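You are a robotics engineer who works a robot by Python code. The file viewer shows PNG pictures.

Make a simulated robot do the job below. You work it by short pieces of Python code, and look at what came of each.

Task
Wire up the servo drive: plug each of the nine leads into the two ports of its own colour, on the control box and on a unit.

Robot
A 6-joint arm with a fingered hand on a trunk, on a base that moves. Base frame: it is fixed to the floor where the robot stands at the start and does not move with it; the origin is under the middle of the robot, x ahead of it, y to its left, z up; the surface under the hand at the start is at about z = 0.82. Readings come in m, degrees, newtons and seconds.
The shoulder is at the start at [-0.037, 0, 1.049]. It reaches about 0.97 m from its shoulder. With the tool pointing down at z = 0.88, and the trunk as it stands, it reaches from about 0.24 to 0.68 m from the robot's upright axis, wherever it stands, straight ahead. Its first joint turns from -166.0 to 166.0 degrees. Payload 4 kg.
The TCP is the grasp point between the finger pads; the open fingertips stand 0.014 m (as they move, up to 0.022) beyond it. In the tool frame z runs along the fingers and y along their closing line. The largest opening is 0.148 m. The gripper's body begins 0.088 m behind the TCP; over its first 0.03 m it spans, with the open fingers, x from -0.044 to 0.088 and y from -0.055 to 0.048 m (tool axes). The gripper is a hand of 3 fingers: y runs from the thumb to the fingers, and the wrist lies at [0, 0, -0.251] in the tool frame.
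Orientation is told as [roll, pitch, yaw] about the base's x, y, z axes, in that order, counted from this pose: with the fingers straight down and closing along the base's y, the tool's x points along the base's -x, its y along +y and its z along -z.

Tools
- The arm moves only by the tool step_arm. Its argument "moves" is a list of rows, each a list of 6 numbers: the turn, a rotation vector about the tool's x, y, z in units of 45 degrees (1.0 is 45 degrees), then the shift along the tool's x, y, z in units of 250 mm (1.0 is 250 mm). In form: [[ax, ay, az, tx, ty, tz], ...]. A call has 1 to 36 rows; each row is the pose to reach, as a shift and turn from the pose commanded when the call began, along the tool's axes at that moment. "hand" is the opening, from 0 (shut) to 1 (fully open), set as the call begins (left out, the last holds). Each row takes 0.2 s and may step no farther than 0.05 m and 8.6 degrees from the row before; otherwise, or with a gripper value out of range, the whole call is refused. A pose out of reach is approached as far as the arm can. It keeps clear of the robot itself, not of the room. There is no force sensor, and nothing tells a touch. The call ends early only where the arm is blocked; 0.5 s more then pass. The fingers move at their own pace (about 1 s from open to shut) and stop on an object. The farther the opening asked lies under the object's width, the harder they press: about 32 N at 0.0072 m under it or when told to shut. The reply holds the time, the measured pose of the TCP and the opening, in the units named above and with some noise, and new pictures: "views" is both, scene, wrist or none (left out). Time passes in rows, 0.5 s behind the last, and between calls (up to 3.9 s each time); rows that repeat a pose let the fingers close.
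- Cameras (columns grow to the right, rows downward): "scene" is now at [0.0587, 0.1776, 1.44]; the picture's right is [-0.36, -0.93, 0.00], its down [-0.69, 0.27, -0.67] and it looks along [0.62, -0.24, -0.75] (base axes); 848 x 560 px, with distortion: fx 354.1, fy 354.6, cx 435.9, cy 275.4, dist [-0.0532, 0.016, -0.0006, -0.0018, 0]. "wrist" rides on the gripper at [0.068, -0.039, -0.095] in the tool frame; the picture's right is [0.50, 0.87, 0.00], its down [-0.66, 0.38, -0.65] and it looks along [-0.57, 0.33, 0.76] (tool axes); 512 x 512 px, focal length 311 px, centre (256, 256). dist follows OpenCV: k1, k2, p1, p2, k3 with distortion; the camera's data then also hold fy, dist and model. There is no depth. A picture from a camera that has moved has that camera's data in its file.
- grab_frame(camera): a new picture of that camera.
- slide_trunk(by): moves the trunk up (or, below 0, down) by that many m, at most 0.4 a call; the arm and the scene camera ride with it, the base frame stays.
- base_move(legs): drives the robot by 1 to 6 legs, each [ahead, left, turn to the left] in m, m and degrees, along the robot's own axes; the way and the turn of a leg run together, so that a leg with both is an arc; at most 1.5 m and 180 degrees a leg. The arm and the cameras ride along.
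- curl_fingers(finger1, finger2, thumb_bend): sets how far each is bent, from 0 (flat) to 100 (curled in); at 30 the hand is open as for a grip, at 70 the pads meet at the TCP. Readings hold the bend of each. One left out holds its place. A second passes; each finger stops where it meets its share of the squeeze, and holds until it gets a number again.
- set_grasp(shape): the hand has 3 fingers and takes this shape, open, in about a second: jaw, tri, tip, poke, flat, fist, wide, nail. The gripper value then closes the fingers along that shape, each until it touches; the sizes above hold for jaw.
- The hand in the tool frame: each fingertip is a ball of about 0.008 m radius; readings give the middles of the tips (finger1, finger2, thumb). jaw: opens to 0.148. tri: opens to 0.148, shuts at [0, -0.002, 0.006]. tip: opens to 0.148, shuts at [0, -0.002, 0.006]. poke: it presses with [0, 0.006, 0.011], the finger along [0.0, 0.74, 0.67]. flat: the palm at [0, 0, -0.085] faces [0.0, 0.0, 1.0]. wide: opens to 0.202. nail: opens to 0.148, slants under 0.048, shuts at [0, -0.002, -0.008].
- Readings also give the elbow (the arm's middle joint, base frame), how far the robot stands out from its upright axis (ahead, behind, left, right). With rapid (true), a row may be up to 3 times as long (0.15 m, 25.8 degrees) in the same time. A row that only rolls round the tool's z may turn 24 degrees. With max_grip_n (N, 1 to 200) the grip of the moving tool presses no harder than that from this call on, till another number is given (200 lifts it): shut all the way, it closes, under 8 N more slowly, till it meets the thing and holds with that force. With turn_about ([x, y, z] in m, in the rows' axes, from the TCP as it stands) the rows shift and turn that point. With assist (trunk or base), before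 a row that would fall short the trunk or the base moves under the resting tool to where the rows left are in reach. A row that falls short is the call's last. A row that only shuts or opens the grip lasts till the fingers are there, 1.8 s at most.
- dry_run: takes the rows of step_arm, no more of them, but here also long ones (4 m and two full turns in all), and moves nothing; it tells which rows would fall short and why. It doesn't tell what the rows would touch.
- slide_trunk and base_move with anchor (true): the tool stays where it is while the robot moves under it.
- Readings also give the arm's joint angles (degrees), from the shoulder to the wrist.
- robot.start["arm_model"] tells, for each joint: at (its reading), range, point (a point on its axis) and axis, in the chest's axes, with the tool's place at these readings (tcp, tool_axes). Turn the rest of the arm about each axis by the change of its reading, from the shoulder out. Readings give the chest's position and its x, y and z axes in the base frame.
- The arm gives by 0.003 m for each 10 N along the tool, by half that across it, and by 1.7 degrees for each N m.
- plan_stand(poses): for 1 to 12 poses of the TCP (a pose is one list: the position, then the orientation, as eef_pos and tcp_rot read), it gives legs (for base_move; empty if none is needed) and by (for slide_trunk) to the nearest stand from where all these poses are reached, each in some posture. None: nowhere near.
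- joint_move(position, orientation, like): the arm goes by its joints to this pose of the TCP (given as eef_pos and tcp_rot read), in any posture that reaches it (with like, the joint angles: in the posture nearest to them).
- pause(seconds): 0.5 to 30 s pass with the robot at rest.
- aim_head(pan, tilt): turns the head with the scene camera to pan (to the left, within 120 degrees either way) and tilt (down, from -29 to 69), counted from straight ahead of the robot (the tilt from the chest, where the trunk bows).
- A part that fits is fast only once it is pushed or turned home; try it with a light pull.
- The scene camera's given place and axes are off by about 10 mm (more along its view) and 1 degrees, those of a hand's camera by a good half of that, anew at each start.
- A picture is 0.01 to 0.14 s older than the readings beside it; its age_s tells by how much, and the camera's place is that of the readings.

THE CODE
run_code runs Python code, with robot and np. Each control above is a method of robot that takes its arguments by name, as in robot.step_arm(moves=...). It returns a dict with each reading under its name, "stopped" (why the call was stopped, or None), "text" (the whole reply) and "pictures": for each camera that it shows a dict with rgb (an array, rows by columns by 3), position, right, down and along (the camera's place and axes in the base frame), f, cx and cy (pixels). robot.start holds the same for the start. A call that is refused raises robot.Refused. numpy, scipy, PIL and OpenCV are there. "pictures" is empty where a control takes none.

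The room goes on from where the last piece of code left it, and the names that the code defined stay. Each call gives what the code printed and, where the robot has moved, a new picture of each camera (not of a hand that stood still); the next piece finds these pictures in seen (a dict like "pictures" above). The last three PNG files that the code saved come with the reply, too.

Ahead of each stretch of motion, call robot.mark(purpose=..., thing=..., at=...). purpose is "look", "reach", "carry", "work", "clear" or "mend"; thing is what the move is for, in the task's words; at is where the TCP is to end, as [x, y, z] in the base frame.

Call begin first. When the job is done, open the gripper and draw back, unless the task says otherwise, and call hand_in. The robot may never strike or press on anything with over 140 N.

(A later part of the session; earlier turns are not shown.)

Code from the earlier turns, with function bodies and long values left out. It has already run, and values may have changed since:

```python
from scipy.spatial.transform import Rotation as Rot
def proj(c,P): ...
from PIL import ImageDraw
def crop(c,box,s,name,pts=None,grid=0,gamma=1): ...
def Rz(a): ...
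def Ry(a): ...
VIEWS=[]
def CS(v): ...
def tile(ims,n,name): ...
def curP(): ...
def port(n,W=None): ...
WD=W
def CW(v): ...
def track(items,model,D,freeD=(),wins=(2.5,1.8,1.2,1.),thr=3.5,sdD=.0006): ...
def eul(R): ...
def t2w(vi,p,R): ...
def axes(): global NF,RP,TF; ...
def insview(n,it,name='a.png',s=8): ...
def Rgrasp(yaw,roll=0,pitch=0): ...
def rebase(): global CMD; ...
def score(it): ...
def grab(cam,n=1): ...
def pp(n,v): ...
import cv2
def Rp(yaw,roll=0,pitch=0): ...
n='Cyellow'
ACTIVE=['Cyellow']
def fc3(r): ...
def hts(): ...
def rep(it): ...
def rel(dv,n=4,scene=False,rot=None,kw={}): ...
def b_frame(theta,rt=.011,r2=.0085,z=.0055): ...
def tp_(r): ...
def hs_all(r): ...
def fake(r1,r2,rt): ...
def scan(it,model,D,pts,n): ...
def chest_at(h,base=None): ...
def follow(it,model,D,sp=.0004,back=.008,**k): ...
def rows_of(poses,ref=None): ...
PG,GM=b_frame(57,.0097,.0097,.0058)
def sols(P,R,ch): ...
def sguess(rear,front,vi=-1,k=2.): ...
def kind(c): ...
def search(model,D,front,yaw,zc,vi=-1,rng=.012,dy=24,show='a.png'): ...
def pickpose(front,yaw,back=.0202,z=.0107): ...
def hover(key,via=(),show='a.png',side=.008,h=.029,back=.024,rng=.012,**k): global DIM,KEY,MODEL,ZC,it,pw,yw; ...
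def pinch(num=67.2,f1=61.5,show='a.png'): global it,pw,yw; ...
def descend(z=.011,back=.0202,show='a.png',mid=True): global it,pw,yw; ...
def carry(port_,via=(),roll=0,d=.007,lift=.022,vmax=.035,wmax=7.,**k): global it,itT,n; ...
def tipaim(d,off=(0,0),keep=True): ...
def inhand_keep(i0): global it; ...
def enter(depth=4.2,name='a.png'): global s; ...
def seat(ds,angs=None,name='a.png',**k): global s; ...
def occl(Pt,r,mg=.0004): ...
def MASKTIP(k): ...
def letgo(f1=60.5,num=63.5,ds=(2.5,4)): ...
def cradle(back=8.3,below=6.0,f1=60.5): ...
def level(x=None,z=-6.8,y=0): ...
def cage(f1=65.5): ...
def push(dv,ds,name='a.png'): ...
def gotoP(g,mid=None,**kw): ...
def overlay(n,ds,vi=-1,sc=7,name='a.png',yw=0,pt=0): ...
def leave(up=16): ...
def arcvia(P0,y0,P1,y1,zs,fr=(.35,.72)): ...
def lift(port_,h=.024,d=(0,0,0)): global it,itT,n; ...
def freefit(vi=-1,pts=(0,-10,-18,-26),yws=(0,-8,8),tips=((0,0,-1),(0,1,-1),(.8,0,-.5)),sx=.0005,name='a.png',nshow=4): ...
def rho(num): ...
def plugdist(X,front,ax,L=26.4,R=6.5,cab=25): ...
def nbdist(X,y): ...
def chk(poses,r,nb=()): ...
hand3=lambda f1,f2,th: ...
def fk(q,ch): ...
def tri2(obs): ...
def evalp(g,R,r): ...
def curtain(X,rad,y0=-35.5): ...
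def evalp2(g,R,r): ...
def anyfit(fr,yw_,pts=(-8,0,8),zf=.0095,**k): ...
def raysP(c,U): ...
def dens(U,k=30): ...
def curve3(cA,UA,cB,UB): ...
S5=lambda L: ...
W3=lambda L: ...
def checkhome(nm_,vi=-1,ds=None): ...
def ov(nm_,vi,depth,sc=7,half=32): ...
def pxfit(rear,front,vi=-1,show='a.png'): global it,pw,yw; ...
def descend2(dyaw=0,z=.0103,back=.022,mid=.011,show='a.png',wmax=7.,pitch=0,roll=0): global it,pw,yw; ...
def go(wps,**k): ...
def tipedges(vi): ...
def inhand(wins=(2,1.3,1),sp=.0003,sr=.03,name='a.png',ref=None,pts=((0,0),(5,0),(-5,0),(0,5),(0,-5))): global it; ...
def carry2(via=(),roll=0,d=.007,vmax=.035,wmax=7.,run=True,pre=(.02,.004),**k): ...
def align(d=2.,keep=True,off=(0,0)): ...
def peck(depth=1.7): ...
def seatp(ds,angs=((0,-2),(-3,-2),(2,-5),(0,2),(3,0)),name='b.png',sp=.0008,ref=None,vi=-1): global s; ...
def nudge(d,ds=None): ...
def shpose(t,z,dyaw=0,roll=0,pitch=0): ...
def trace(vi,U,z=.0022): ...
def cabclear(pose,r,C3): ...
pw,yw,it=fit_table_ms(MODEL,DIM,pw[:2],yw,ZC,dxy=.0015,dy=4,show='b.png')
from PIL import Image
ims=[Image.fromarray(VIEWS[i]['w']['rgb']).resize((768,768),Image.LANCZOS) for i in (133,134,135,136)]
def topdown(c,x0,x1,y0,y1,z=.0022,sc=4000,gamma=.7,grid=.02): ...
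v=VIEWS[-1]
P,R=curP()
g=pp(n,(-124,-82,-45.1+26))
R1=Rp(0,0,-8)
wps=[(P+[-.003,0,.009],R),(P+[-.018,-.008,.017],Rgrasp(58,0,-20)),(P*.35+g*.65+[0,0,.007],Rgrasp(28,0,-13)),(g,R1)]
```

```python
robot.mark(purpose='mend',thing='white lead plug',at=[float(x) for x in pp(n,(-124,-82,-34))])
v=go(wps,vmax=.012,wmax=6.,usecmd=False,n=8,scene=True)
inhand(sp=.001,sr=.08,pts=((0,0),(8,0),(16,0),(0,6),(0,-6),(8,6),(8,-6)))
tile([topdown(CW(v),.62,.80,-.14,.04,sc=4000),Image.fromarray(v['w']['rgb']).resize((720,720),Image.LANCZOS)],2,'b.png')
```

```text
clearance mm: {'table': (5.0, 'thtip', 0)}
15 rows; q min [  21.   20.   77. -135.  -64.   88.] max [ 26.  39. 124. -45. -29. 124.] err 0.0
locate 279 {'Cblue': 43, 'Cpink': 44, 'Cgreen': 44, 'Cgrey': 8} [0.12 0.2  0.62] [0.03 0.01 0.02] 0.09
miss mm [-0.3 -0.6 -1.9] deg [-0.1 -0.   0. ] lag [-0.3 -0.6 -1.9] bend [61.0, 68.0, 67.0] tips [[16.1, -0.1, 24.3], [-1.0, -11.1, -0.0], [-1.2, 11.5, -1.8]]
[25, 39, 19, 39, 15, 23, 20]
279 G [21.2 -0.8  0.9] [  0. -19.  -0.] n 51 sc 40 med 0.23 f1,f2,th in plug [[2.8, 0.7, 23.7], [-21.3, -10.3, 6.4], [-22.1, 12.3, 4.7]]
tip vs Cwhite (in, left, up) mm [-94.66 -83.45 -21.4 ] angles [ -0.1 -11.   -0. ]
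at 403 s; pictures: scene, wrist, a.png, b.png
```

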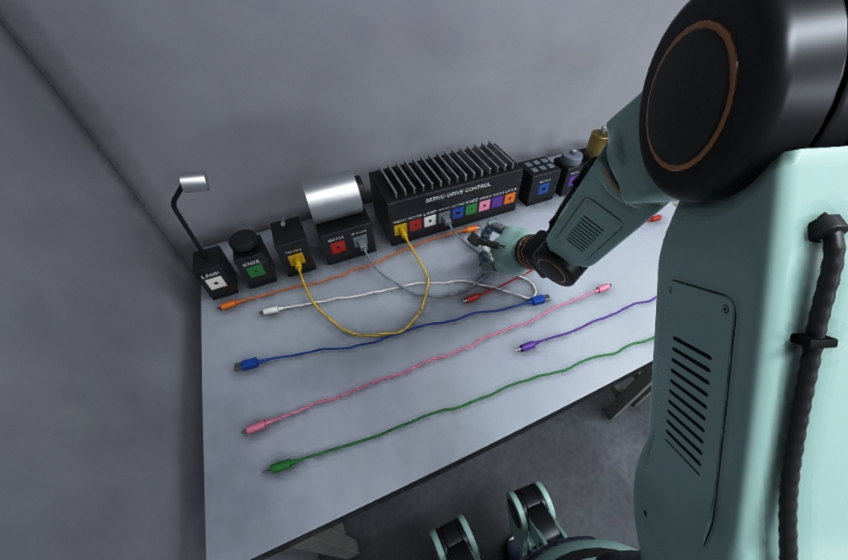

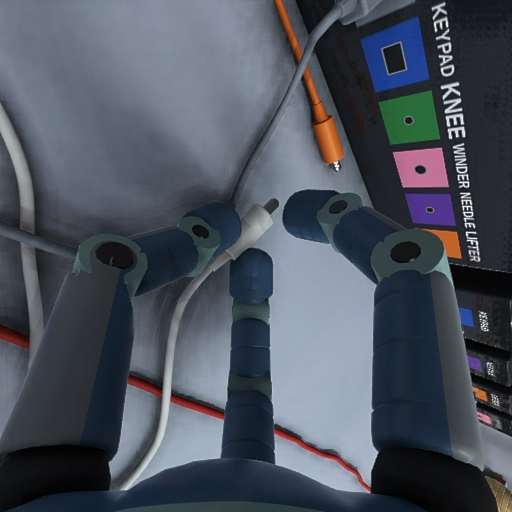

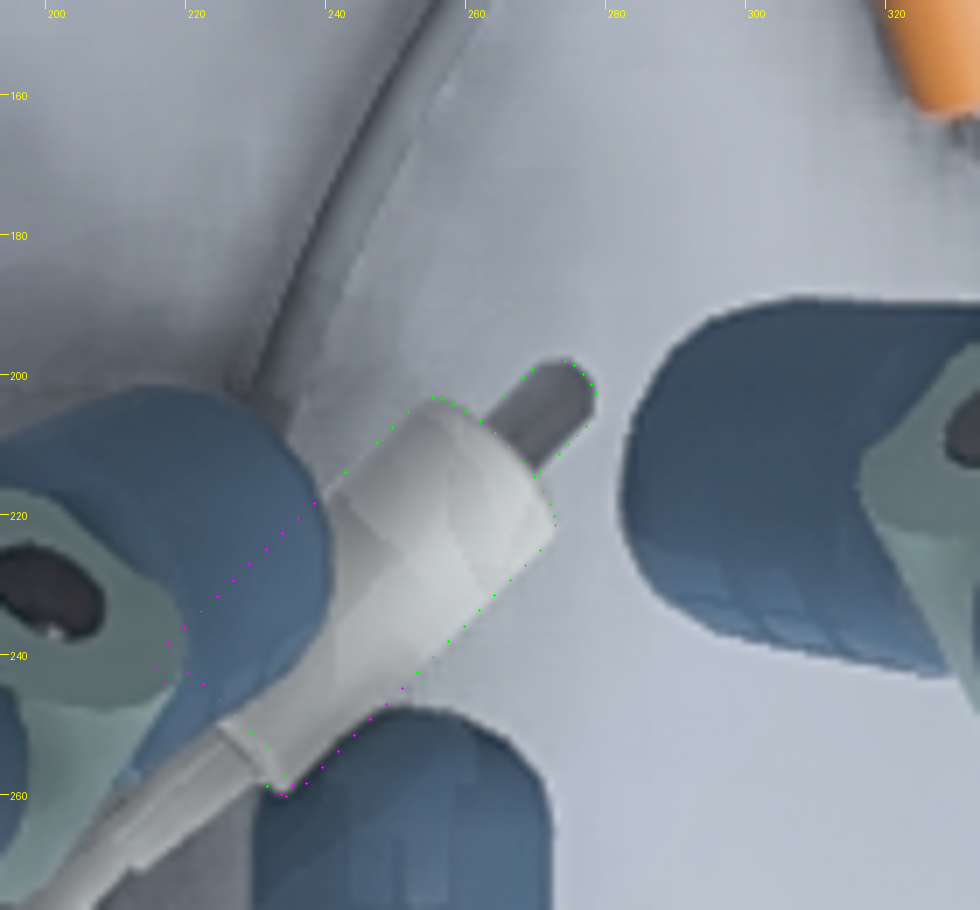

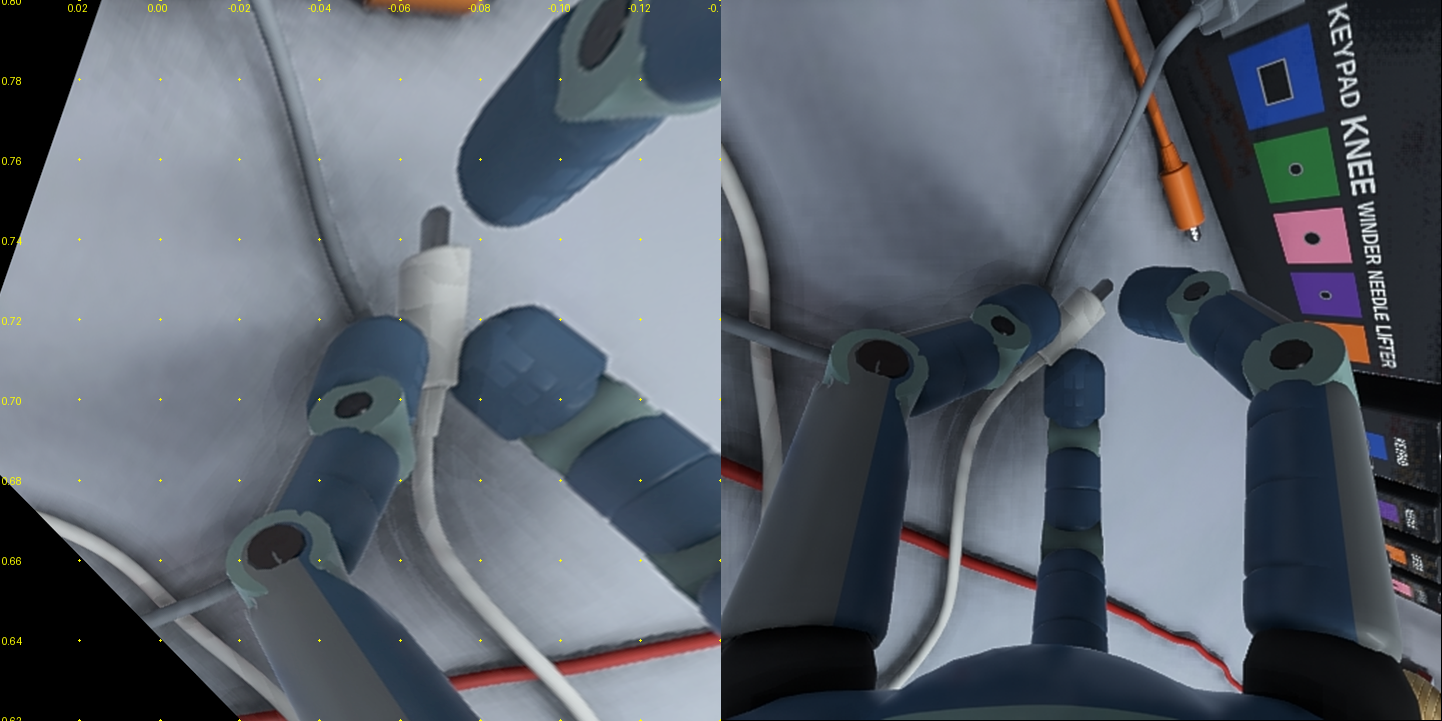

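```python
v=VIEWS[-1];v['s']=grab('scene',10)
a=topdown(CS(v),.62,.80,-.14,.04,sc=4000);b=topdown(CS(VIEWS[278]),.62,.80,-.14,.04,sc=4000)
c=topdown(CW(VIEWS[278]),.62,.80,-.14,.04,sc=4000);d=topdown(CW(v),.62,.80,-.14,.04,sc=4000,gamma=.5)
tile([a,b,d,c],2,'a.png')
```

```text
at 403 s; pictures: a.png
```

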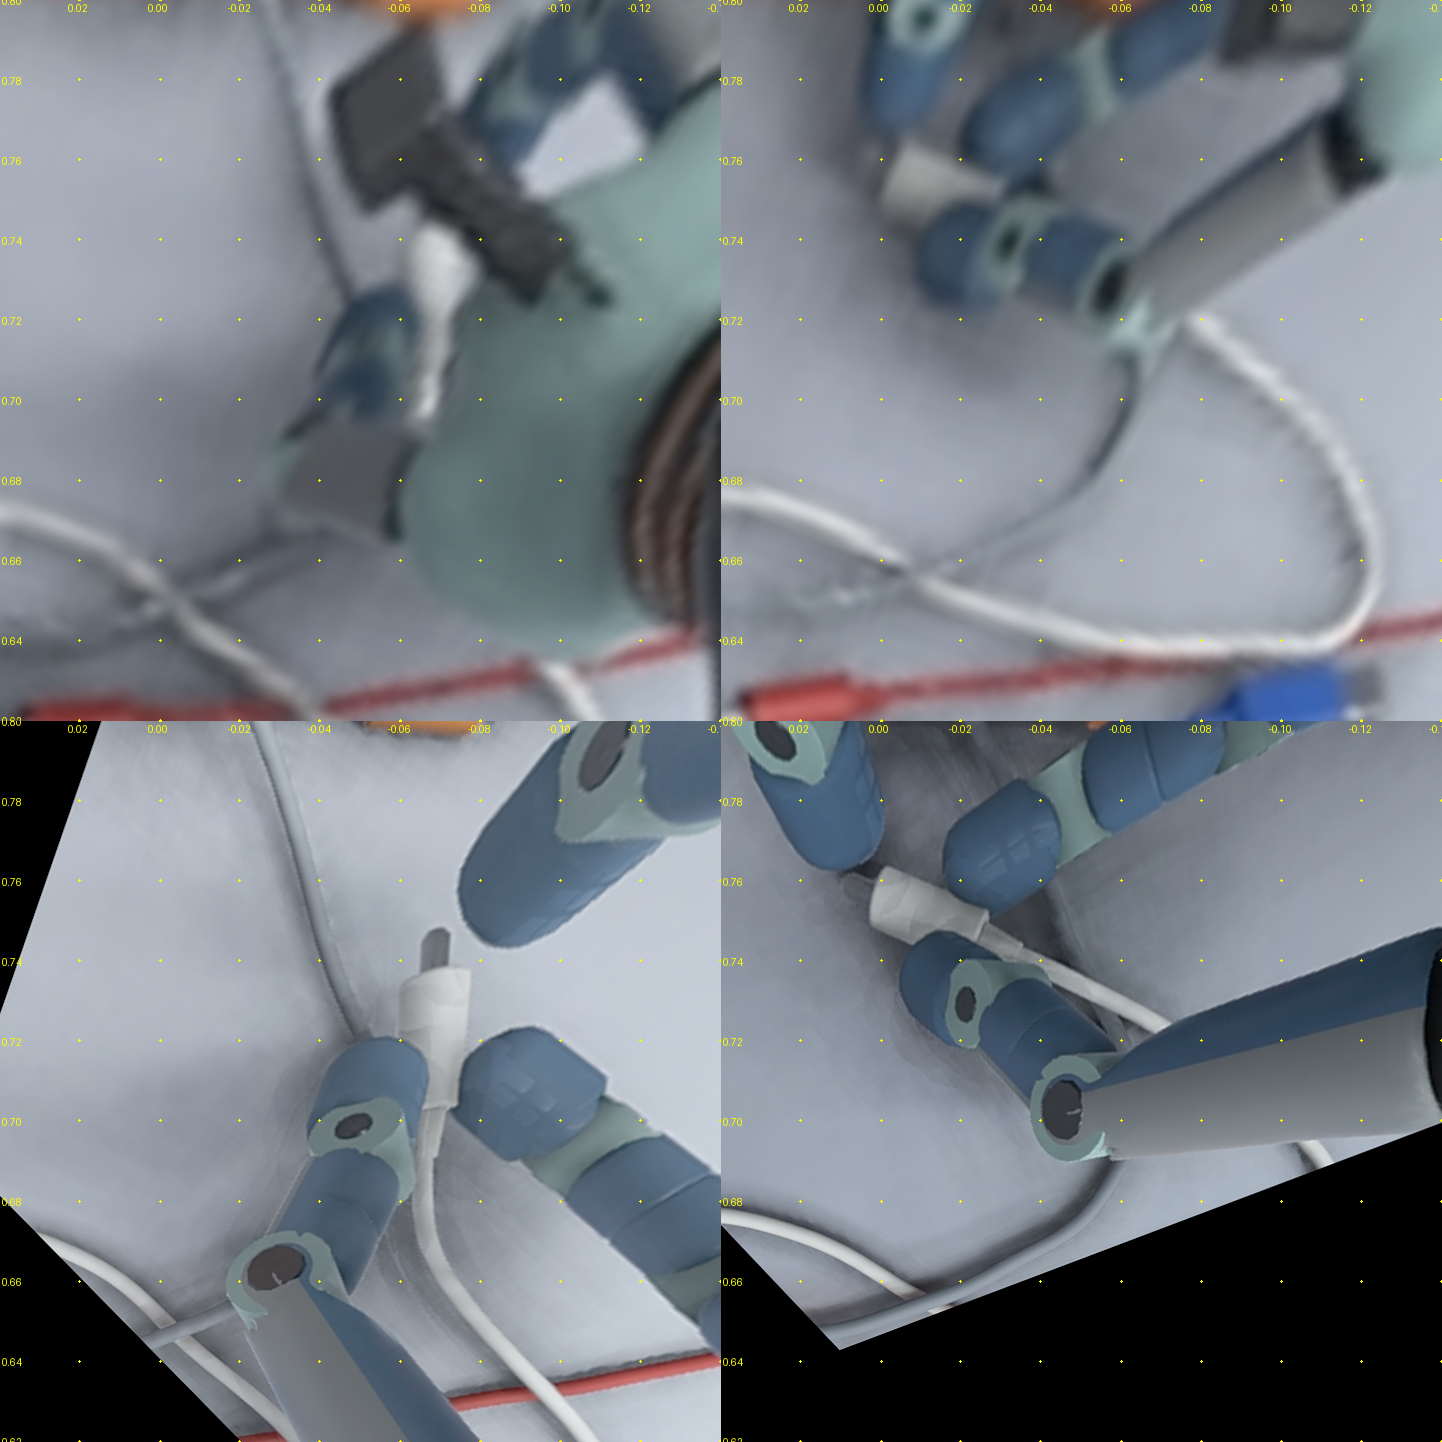

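```python
rebase()
g=np.array([.728,-.0435,WD['zt']+.0225]);R1=Rgrasp(18,0,-8)
v=go([(g,R1)],vmax=.01,wmax=5.,usecmd=False,n=10,scene=False)
inhand(sp=.001,sr=.08,ref=it)
def cmp2(va,vb,box,zs,sc=5000):
    out=[]
    for z in zs:
        A=np.array(topdown(CW(VIEWS[va]),*box,z=z,sc=sc,grid=.01).convert('L'));B=np.array(topdown(CW(VIEWS[vb]),*box,z=z,sc=sc,grid=.01).convert('L'))
        im=Image.fromarray(np.stack([A,B,B],-1));ImageDraw.Draw(im).text((60,20),'z %.1f'%(z*1000),fill=(255,255,0));out.append(im)
    return out
tile([topdown(CW(v),.64,.82,-.12,.06,sc=4000,gamma=.55),Image.fromarray(v['w']['rgb']).resize((720,720),Image.LANCZOS)],2,'b.png')
tile(cmp2(279,280,(.70,.80,-.07,.0),(.0022,.007,.012,.02)),4,'c.png')
```

```text
clearance mm: {}
6 rows; q min [ 21.  21. 114. -73. -35.  89.] max [ 24.  25. 123. -47. -30. 102.] err 0.0
locate 280 {'Cwhite': 15, 'Cblue': 44, 'Cgreen': 19, 'Cgrey': 33} [0.74 0.73 0.17] [0.03 0.01 0.  ] 0.07
miss mm [0.2 0.9 0.3] deg [ 0.  -0.  -0.1] lag [0.2 0.9 0.3] bend [61.0, 68.0, 67.0] tips [[16.1, -0.1, 24.3], [-1.0, -11.1, -0.0], [-1.2, 11.5, -1.8]]
[41, 41, 41, 26, 18]
280 G [21.1 -0.9  0.4] [  0.2 -17.6  -0.7] n 51 sc 41 med 0.27 f1,f2,th in plug [[2.5, 0.9, 24.3], [-21.0, -10.4, 6.3], [-22.0, 12.2, 4.6]]
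tip vs Cwhite (in, left, up) mm [-68.29 -63.69 -23.38] angles [ 0.2 -9.6 14.6]
at 404 s; pictures: scene, wrist, a.png, b.png, c.png
```

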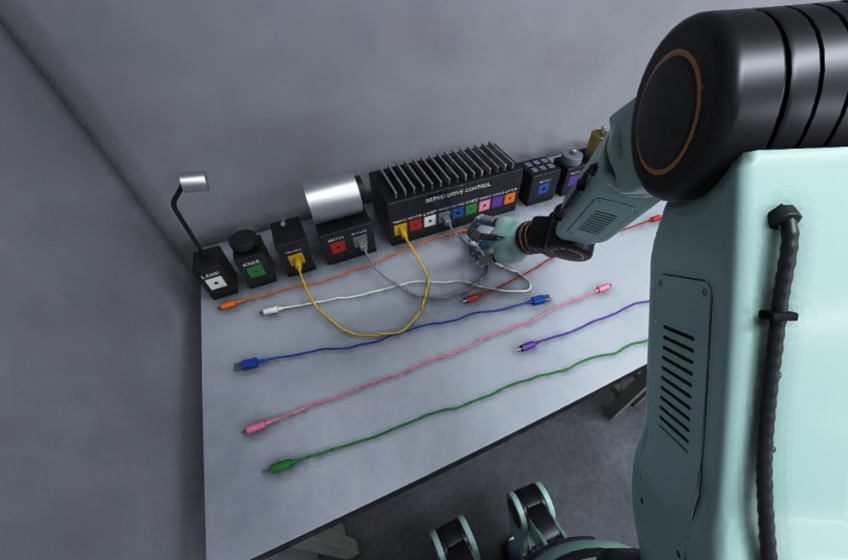

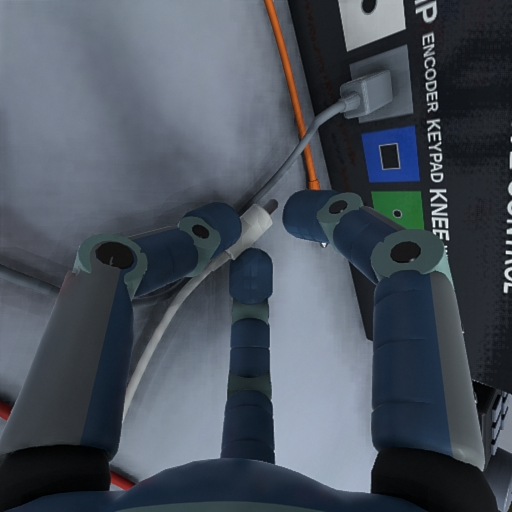

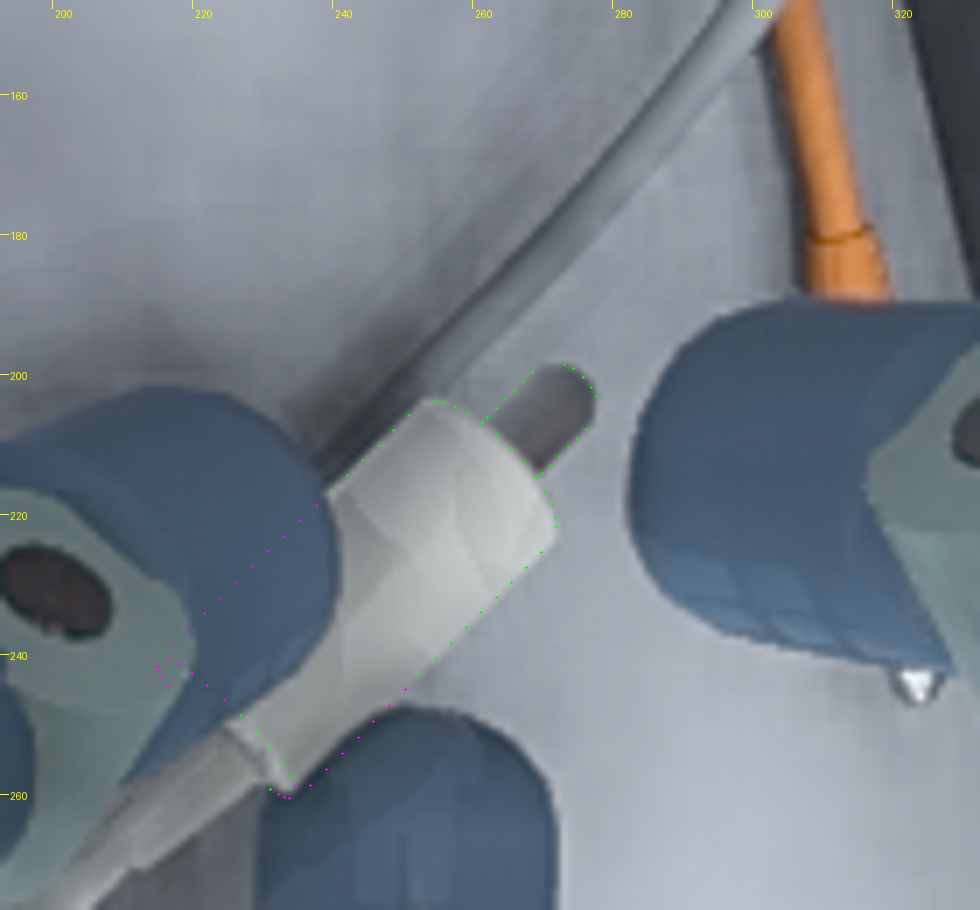

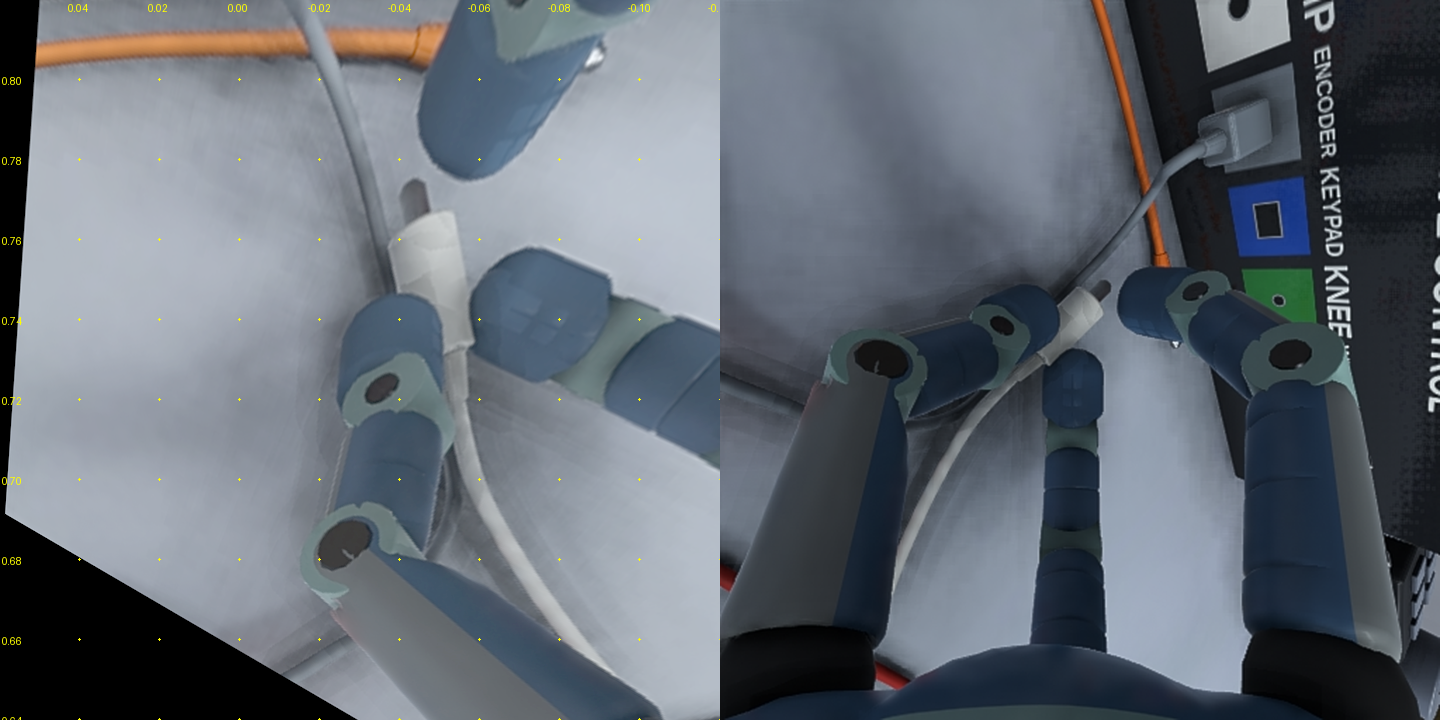

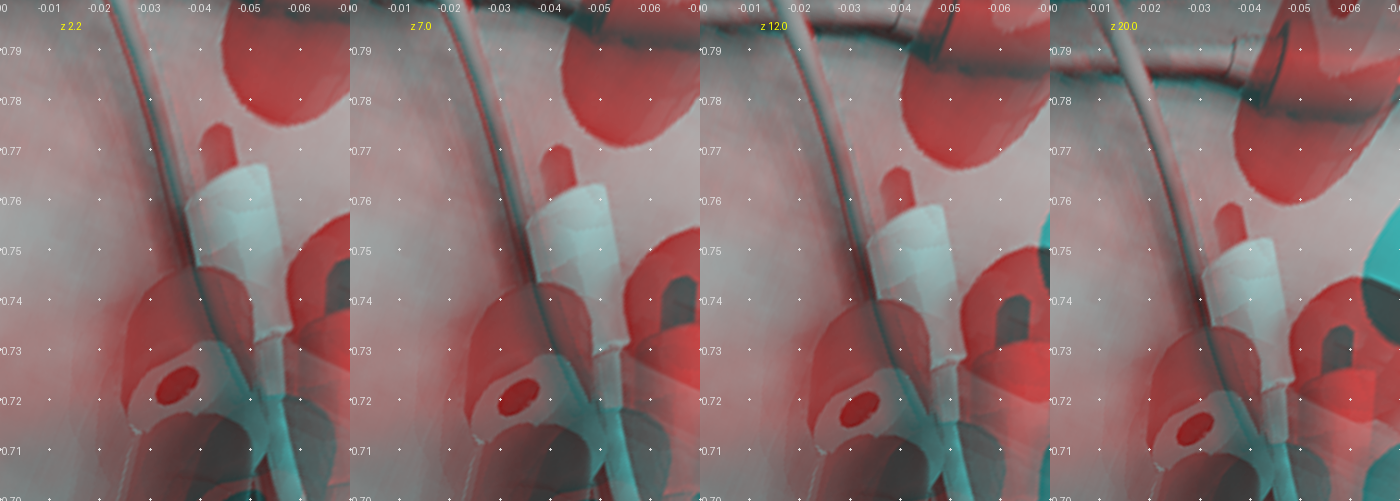

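```python
v=VIEWS[-1];v['w']=grab('wrist',24)
a=topdown(CW(v),.655,.735,-.085,-.015,sc=10000,gamma=.5,grid=.01)
b=crop(CW(v),(130,220,250,340),6.6,None,gamma=.5,grid=20)
tile([a,b],2,'a.png')
```

```text
at 404 s; pictures: a.png
```

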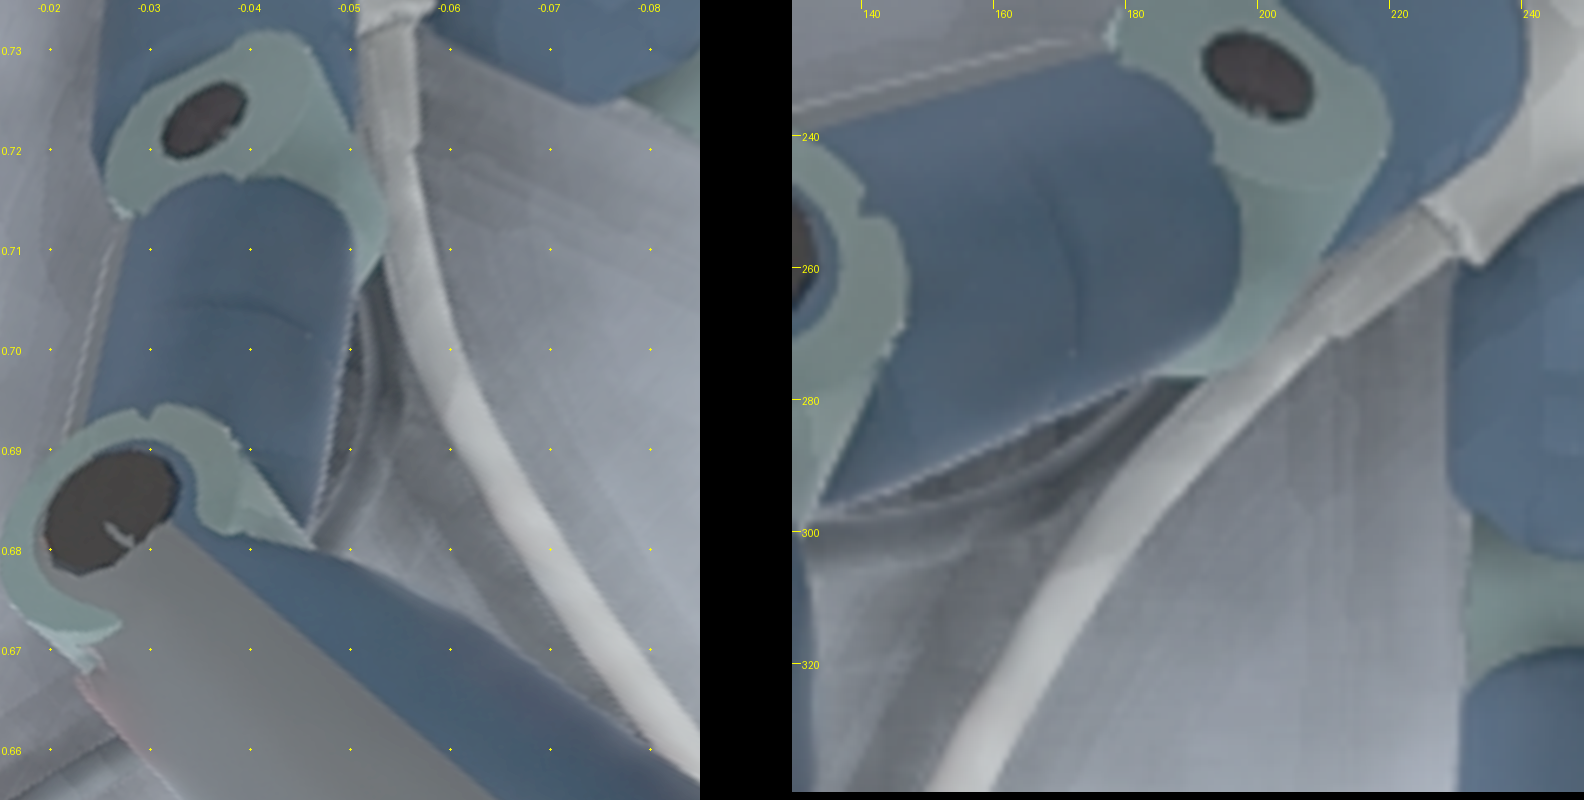

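```python
def axis_at(it,t):
    return it['p']+it['R'][:,0]*t/1000
def place_pose(it,t,W,R):
    return W-R@(axis_at(it,t)-PG),R
rebase()
g=place_pose(it,-21.5,np.array([.701,-.0525,WD['zt']+.0103]),Rgrasp(15,0,-8))
v=go([(g[0]+[.003,.001,.006],g[1]),g],vmax=.008,wmax=5.,usecmd=False,n=10,scene=False)
inhand(sp=.001,sr=.08,ref=it)
def plugW(it,ts=(0,-21.5)):
    p,R=t2w(it['vi'],it['p'],it['R']);print('axis',[((p+R[:,0]*t/1000-[0,0,WD['zt']])*1000).round(1).tolist() for t in ts],eul(R),'tips h',hts())
plugW(it)
tile([topdown(CW(v),.64,.82,-.12,.06,sc=4000,gamma=.55),Image.fromarray(v['w']['rgb']).resize((720,720),Image.LANCZOS)],2,'b.png')
```

```text
clearance mm: {'table': (6.8, 'thtip', 6)}
7 rows; q min [ 24.  23. 115. -72. -36.  96.] max [ 25.  25. 120. -66. -35. 102.] err 0.0
locate 281 {'Cblue': 43, 'Cpink': 24, 'Cgreen': 44, 'Cgrey': 25} [-0.36  0.65  0.03] [ 0.03 -0.02  0.04] 0.08
miss mm [-0.2 -0.7  1.3] deg [ 0.1 -0.1 -0.1] lag [-0.2 -0.7  1.3] bend [61.0, 68.0, 67.0] tips [[16.1, -0.1, 24.3], [-1.0, -11.1, -0.0], [-1.2, 11.5, -1.8]]
[43, 43, 39, 31, 22]
281 G [21.4 -1.  -0.1] [  0.2 -16.3  -0.7] n 50 sc 44 med 0.2 f1,f2,th in plug [[1.8, 0.9, 24.9], [-21.3, -10.4, 6.4], [-22.3, 12.2, 4.7]]
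tip vs Cwhite (in, left, up) mm [-95.38 -73.82 -29.12] angles [ 0.2 -8.4 11.6]
axis [[721.6, -47.9, 14.7], [701.0, -53.2, 11.5]] [ 0.2 -8.4 14.3] tips h [39.6 17.8 16.1]
at 406 s; pictures: scene, wrist, a.png, b.png
```

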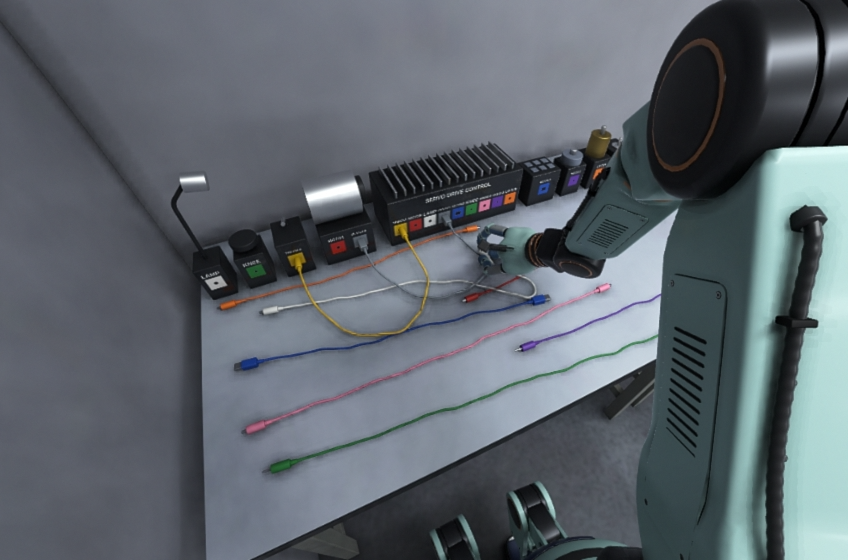

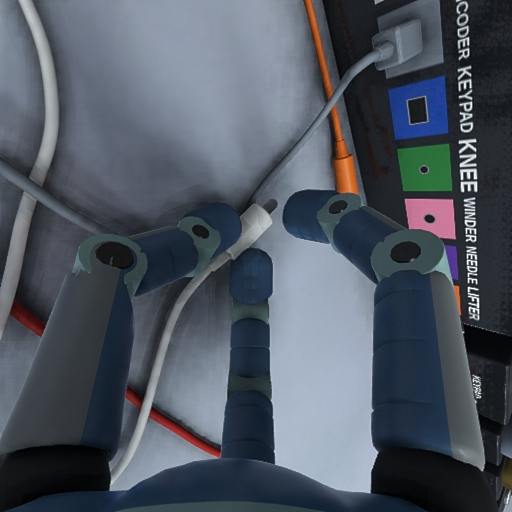

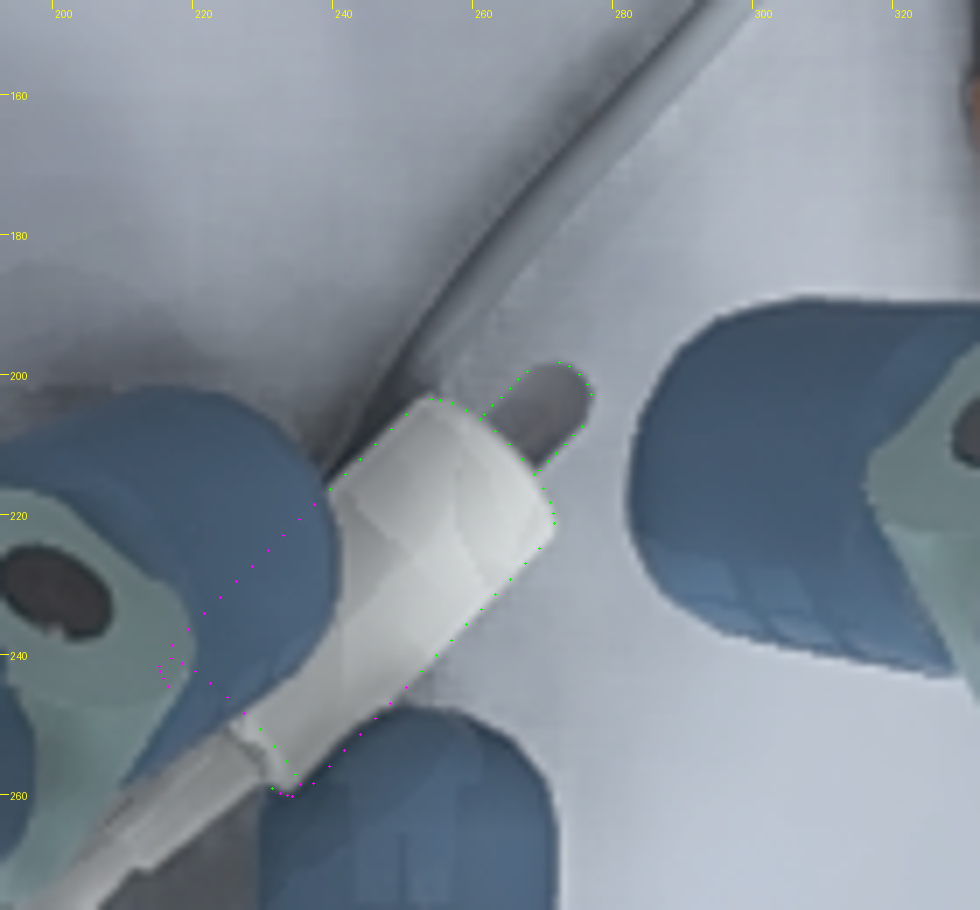

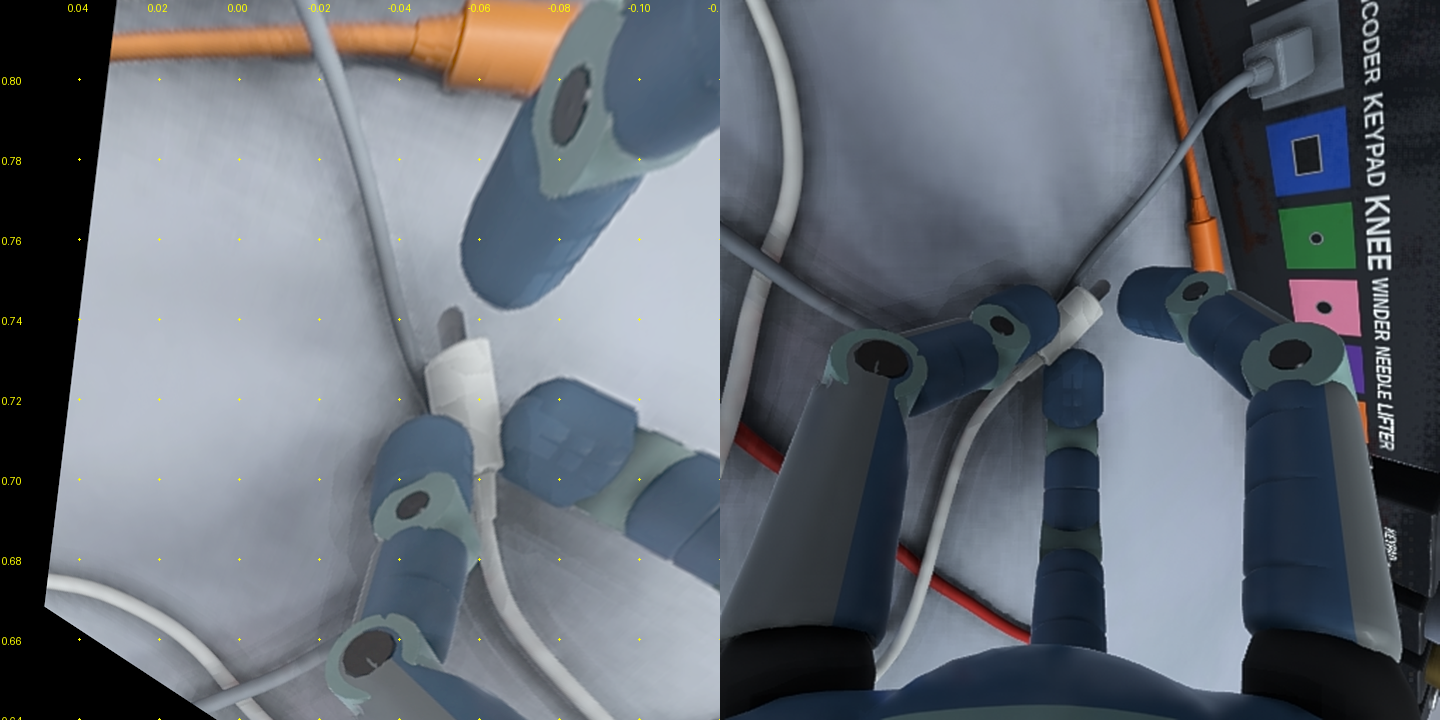

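```python
def refit(it0,dzs=(0,2,4,6),pts=(0,6,-6),yws=(0,),sp=.003,sr=.15,name='a.png'):
    """free fit near the last in-hand pose"""
    global it
    vi=len(VIEWS)-1;B=[];R0=it0['R'];c0=axis_at(it0,-20)
    for dz in dzs:
      for pt in pts:
        for yw_ in yws:
          R=R0@Rz(yw_)@Ry(pt);c=c0+GM[2]*dz/1000;p=c+R[:,0]*.02
          def pr(q,S):
              d=GM@(q-S[:,0]*.02-c0);return np.r_[d/[sp,.001,sp*2],Rot.from_matrix(R0.T@S).as_rotvec()/[.02 if DIM.get('round') else .08,sr*2,sr]]
          i=dict(vi=vi,p=p,R=R,prior=pr);track([i],MODEL,DIM,wins=(2,1.3,1));i['sc']=score(i)-.5*np.sum(pr(i['p'],i['R'])**2);B.append(i)
    it=max(B,key=lambda i:i['sc']);print([round(b['sc']) for b in B]);rep(it);plugW(it);insview(n,it,name,s=7)
rebase()
v=rel([(0,.3,-1.5),(0,.5,-3.5),(0,.5,-5.5),(0,.5,-6.5)],n=10)
refit(it)
```

```text
locate 282 {'Cblue': 41, 'Cpink': 27, 'Cgreen': 44, 'Cgrey': 25} [1.28 0.88 1.44] [0.08 0.   0.07] 0.1
moved [ 0.69  1.21 -5.24] asked [ 0.   0.5 -6.5] lag [0.7 0.7 1.3] tips [[16.1, -0.1, 24.3], [-0.9, -13.2, -2.5], [-0.7, 12.4, -1.9]]
[17, 17, 13, 15, 16, 13, 14, 17, 12, 15, 15, 15]
282 G [22.3 -0.7 -3. ] [ 0.1 -9.1  0. ] n 29 sc 17 med 0.34 f1,f2,th in plug [[-1.8, 0.7, 27.9], [-22.9, -12.5, 4.2], [-22.6, 13.1, 4.7]]
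axis [[722.7, -46.3, 6.5], [702.0, -51.9, 6.0]] [ 0.1 -1.3 14.9] tips h [34.4 10.1 10.7]
at 408 s; pictures: scene, wrist, a.png
```

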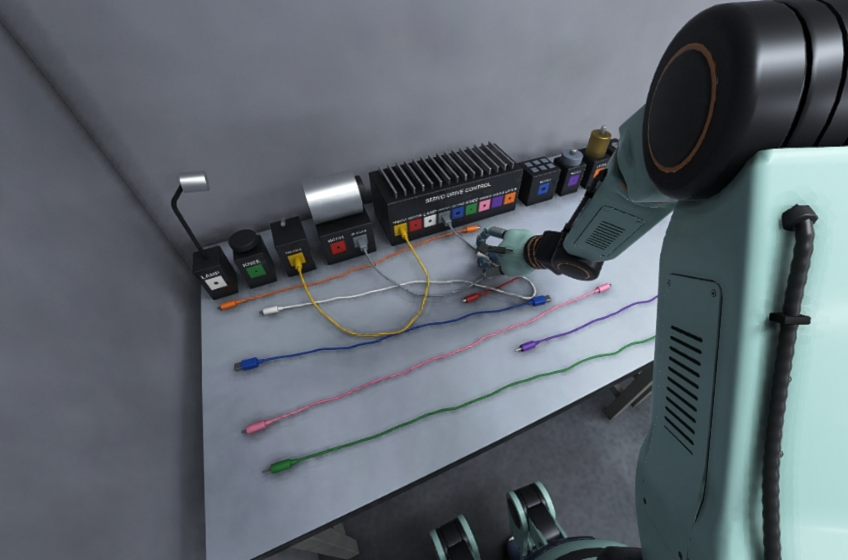

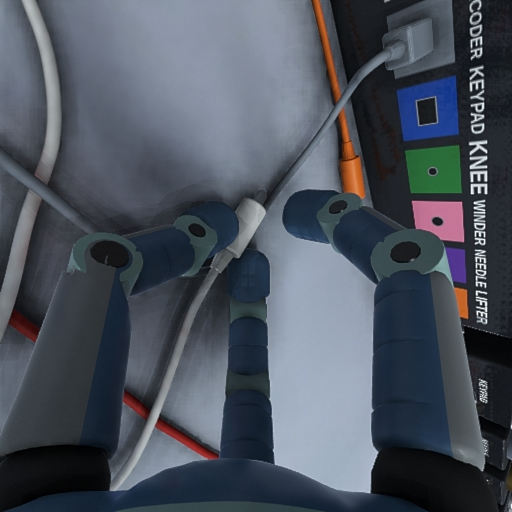

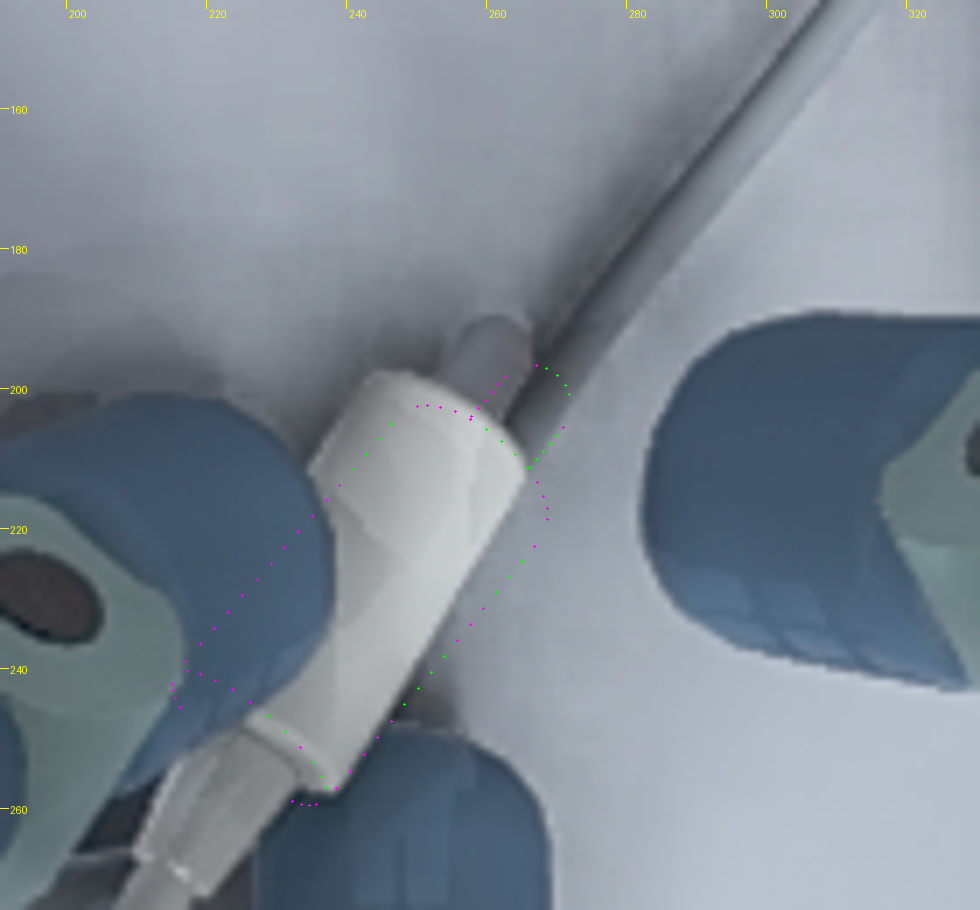

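```python
it281=dict(vi=281,p=None)
v=VIEWS[-1];v['w']=grab('wrist',20)
i0=dict(it);
def g2t(p,ang): return PG+GM.T@np.array(p)/1000,GM.T@Rz(ang[2])@Ry(ang[1])
p0,R0=g2t((21.4,-1.,-.1),(0,-16.3,-.7));i0=dict(p=p0,R=R0)
refit(i0,dzs=(2,4,6),pts=(8,16,24),yws=(0,6,12))
```

```text
[16, 22, 25, 16, 24, 42, 21, 19, 22, 14, 22, 18, 18, 15, 23, 17, 23, 21, 17, 17, 20, 20, 15, 17, 17, 16, 26]
282 G [22.6  2.9 -3.7] [-1.9 -6.9  8.6] n 50 sc 43 med 0.13 f1,f2,th in plug [[-3.5, -3.0, 28.5], [-25.3, -12.6, 3.8], [-21.3, 12.7, 4.7]]
axis [[722.0, -42.7, 5.8], [702.2, -51.3, 6.1]] [-0.7  0.9 23.5] tips h [34.4 10.1 10.7]
at 408 s; pictures: a.png
```

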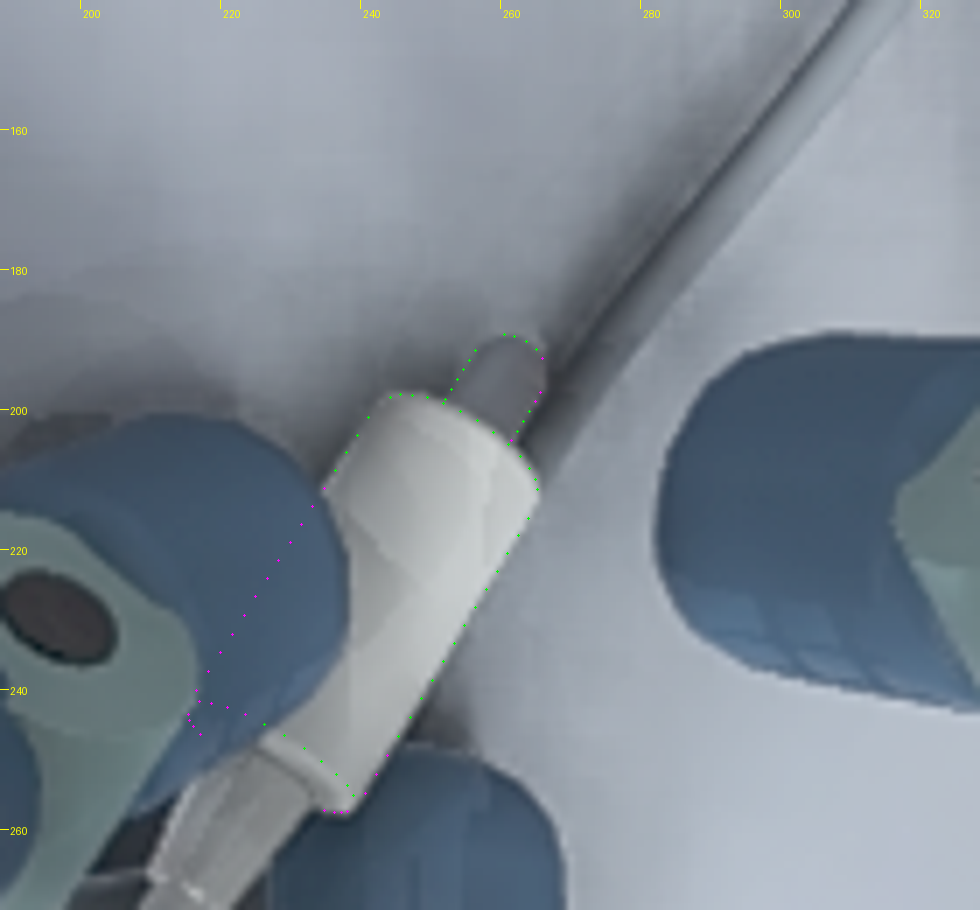

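```python
rebase();P,R=curP()
g=np.array([.703,-.0535,WD['zt']+.023])
v=go([(P+[0,0,.006],R),(P+[0,0,.0105],Rgrasp(9,0,-8)),(g,Rgrasp(-28,0,-8))],vmax=.006,wmax=6.,usecmd=False,n=12,scene=False)
refit(it,dzs=(0,),pts=(0,-8,8),yws=(0,-4,-8))
tile([topdown(CW(v),.64,.78,-.12,.02,sc=5000,gamma=.55,grid=.01),Image.fromarray(v['w']['rgb']).resize((700,700),Image.LANCZOS)],2,'b.png')
```

```text
clearance mm: {'table': (3.4, 'f2tip', 0)}
11 rows; q min [  6.  19. 120. -66. -36.  41.] max [ 25.  24. 126.  37. -25.  96.] err 0.0
locate 283 {'Cpurple': 44, 'Cpink': 44, 'Cgreen': 19} [1.99 0.42 0.71] [0.07 0.03 0.01] 0.06
miss mm [ 0.8 -0.4 -1.8] deg [-0.2  0.3  0. ] lag [ 0.8 -0.4 -1.8] bend [61.0, 67.0, 67.0] tips [[16.1, -0.1, 24.3], [-0.9, -11.3, -0.9], [-0.7, 11.2, -1.6]]
[4, 5, 4, 4, 2, 4, 5, 4, 4]
283 G [22.8  1.2 -7.5] [-1.7  1.7  3.7] n 10 sc 6 med 0.22 f1,f2,th in plug [[-7.7, -1.8, 31.6], [-24.7, -11.1, 5.6], [-23.0, 11.3, 5.6]]
axis [[723.4, -62.9, 10.5], [704.0, -54.2, 14.2]] [ -1.4   9.9 -24.2] tips h [43.  20.6 19.7]
at 411 s; pictures: scene, wrist, a.png, b.png
```

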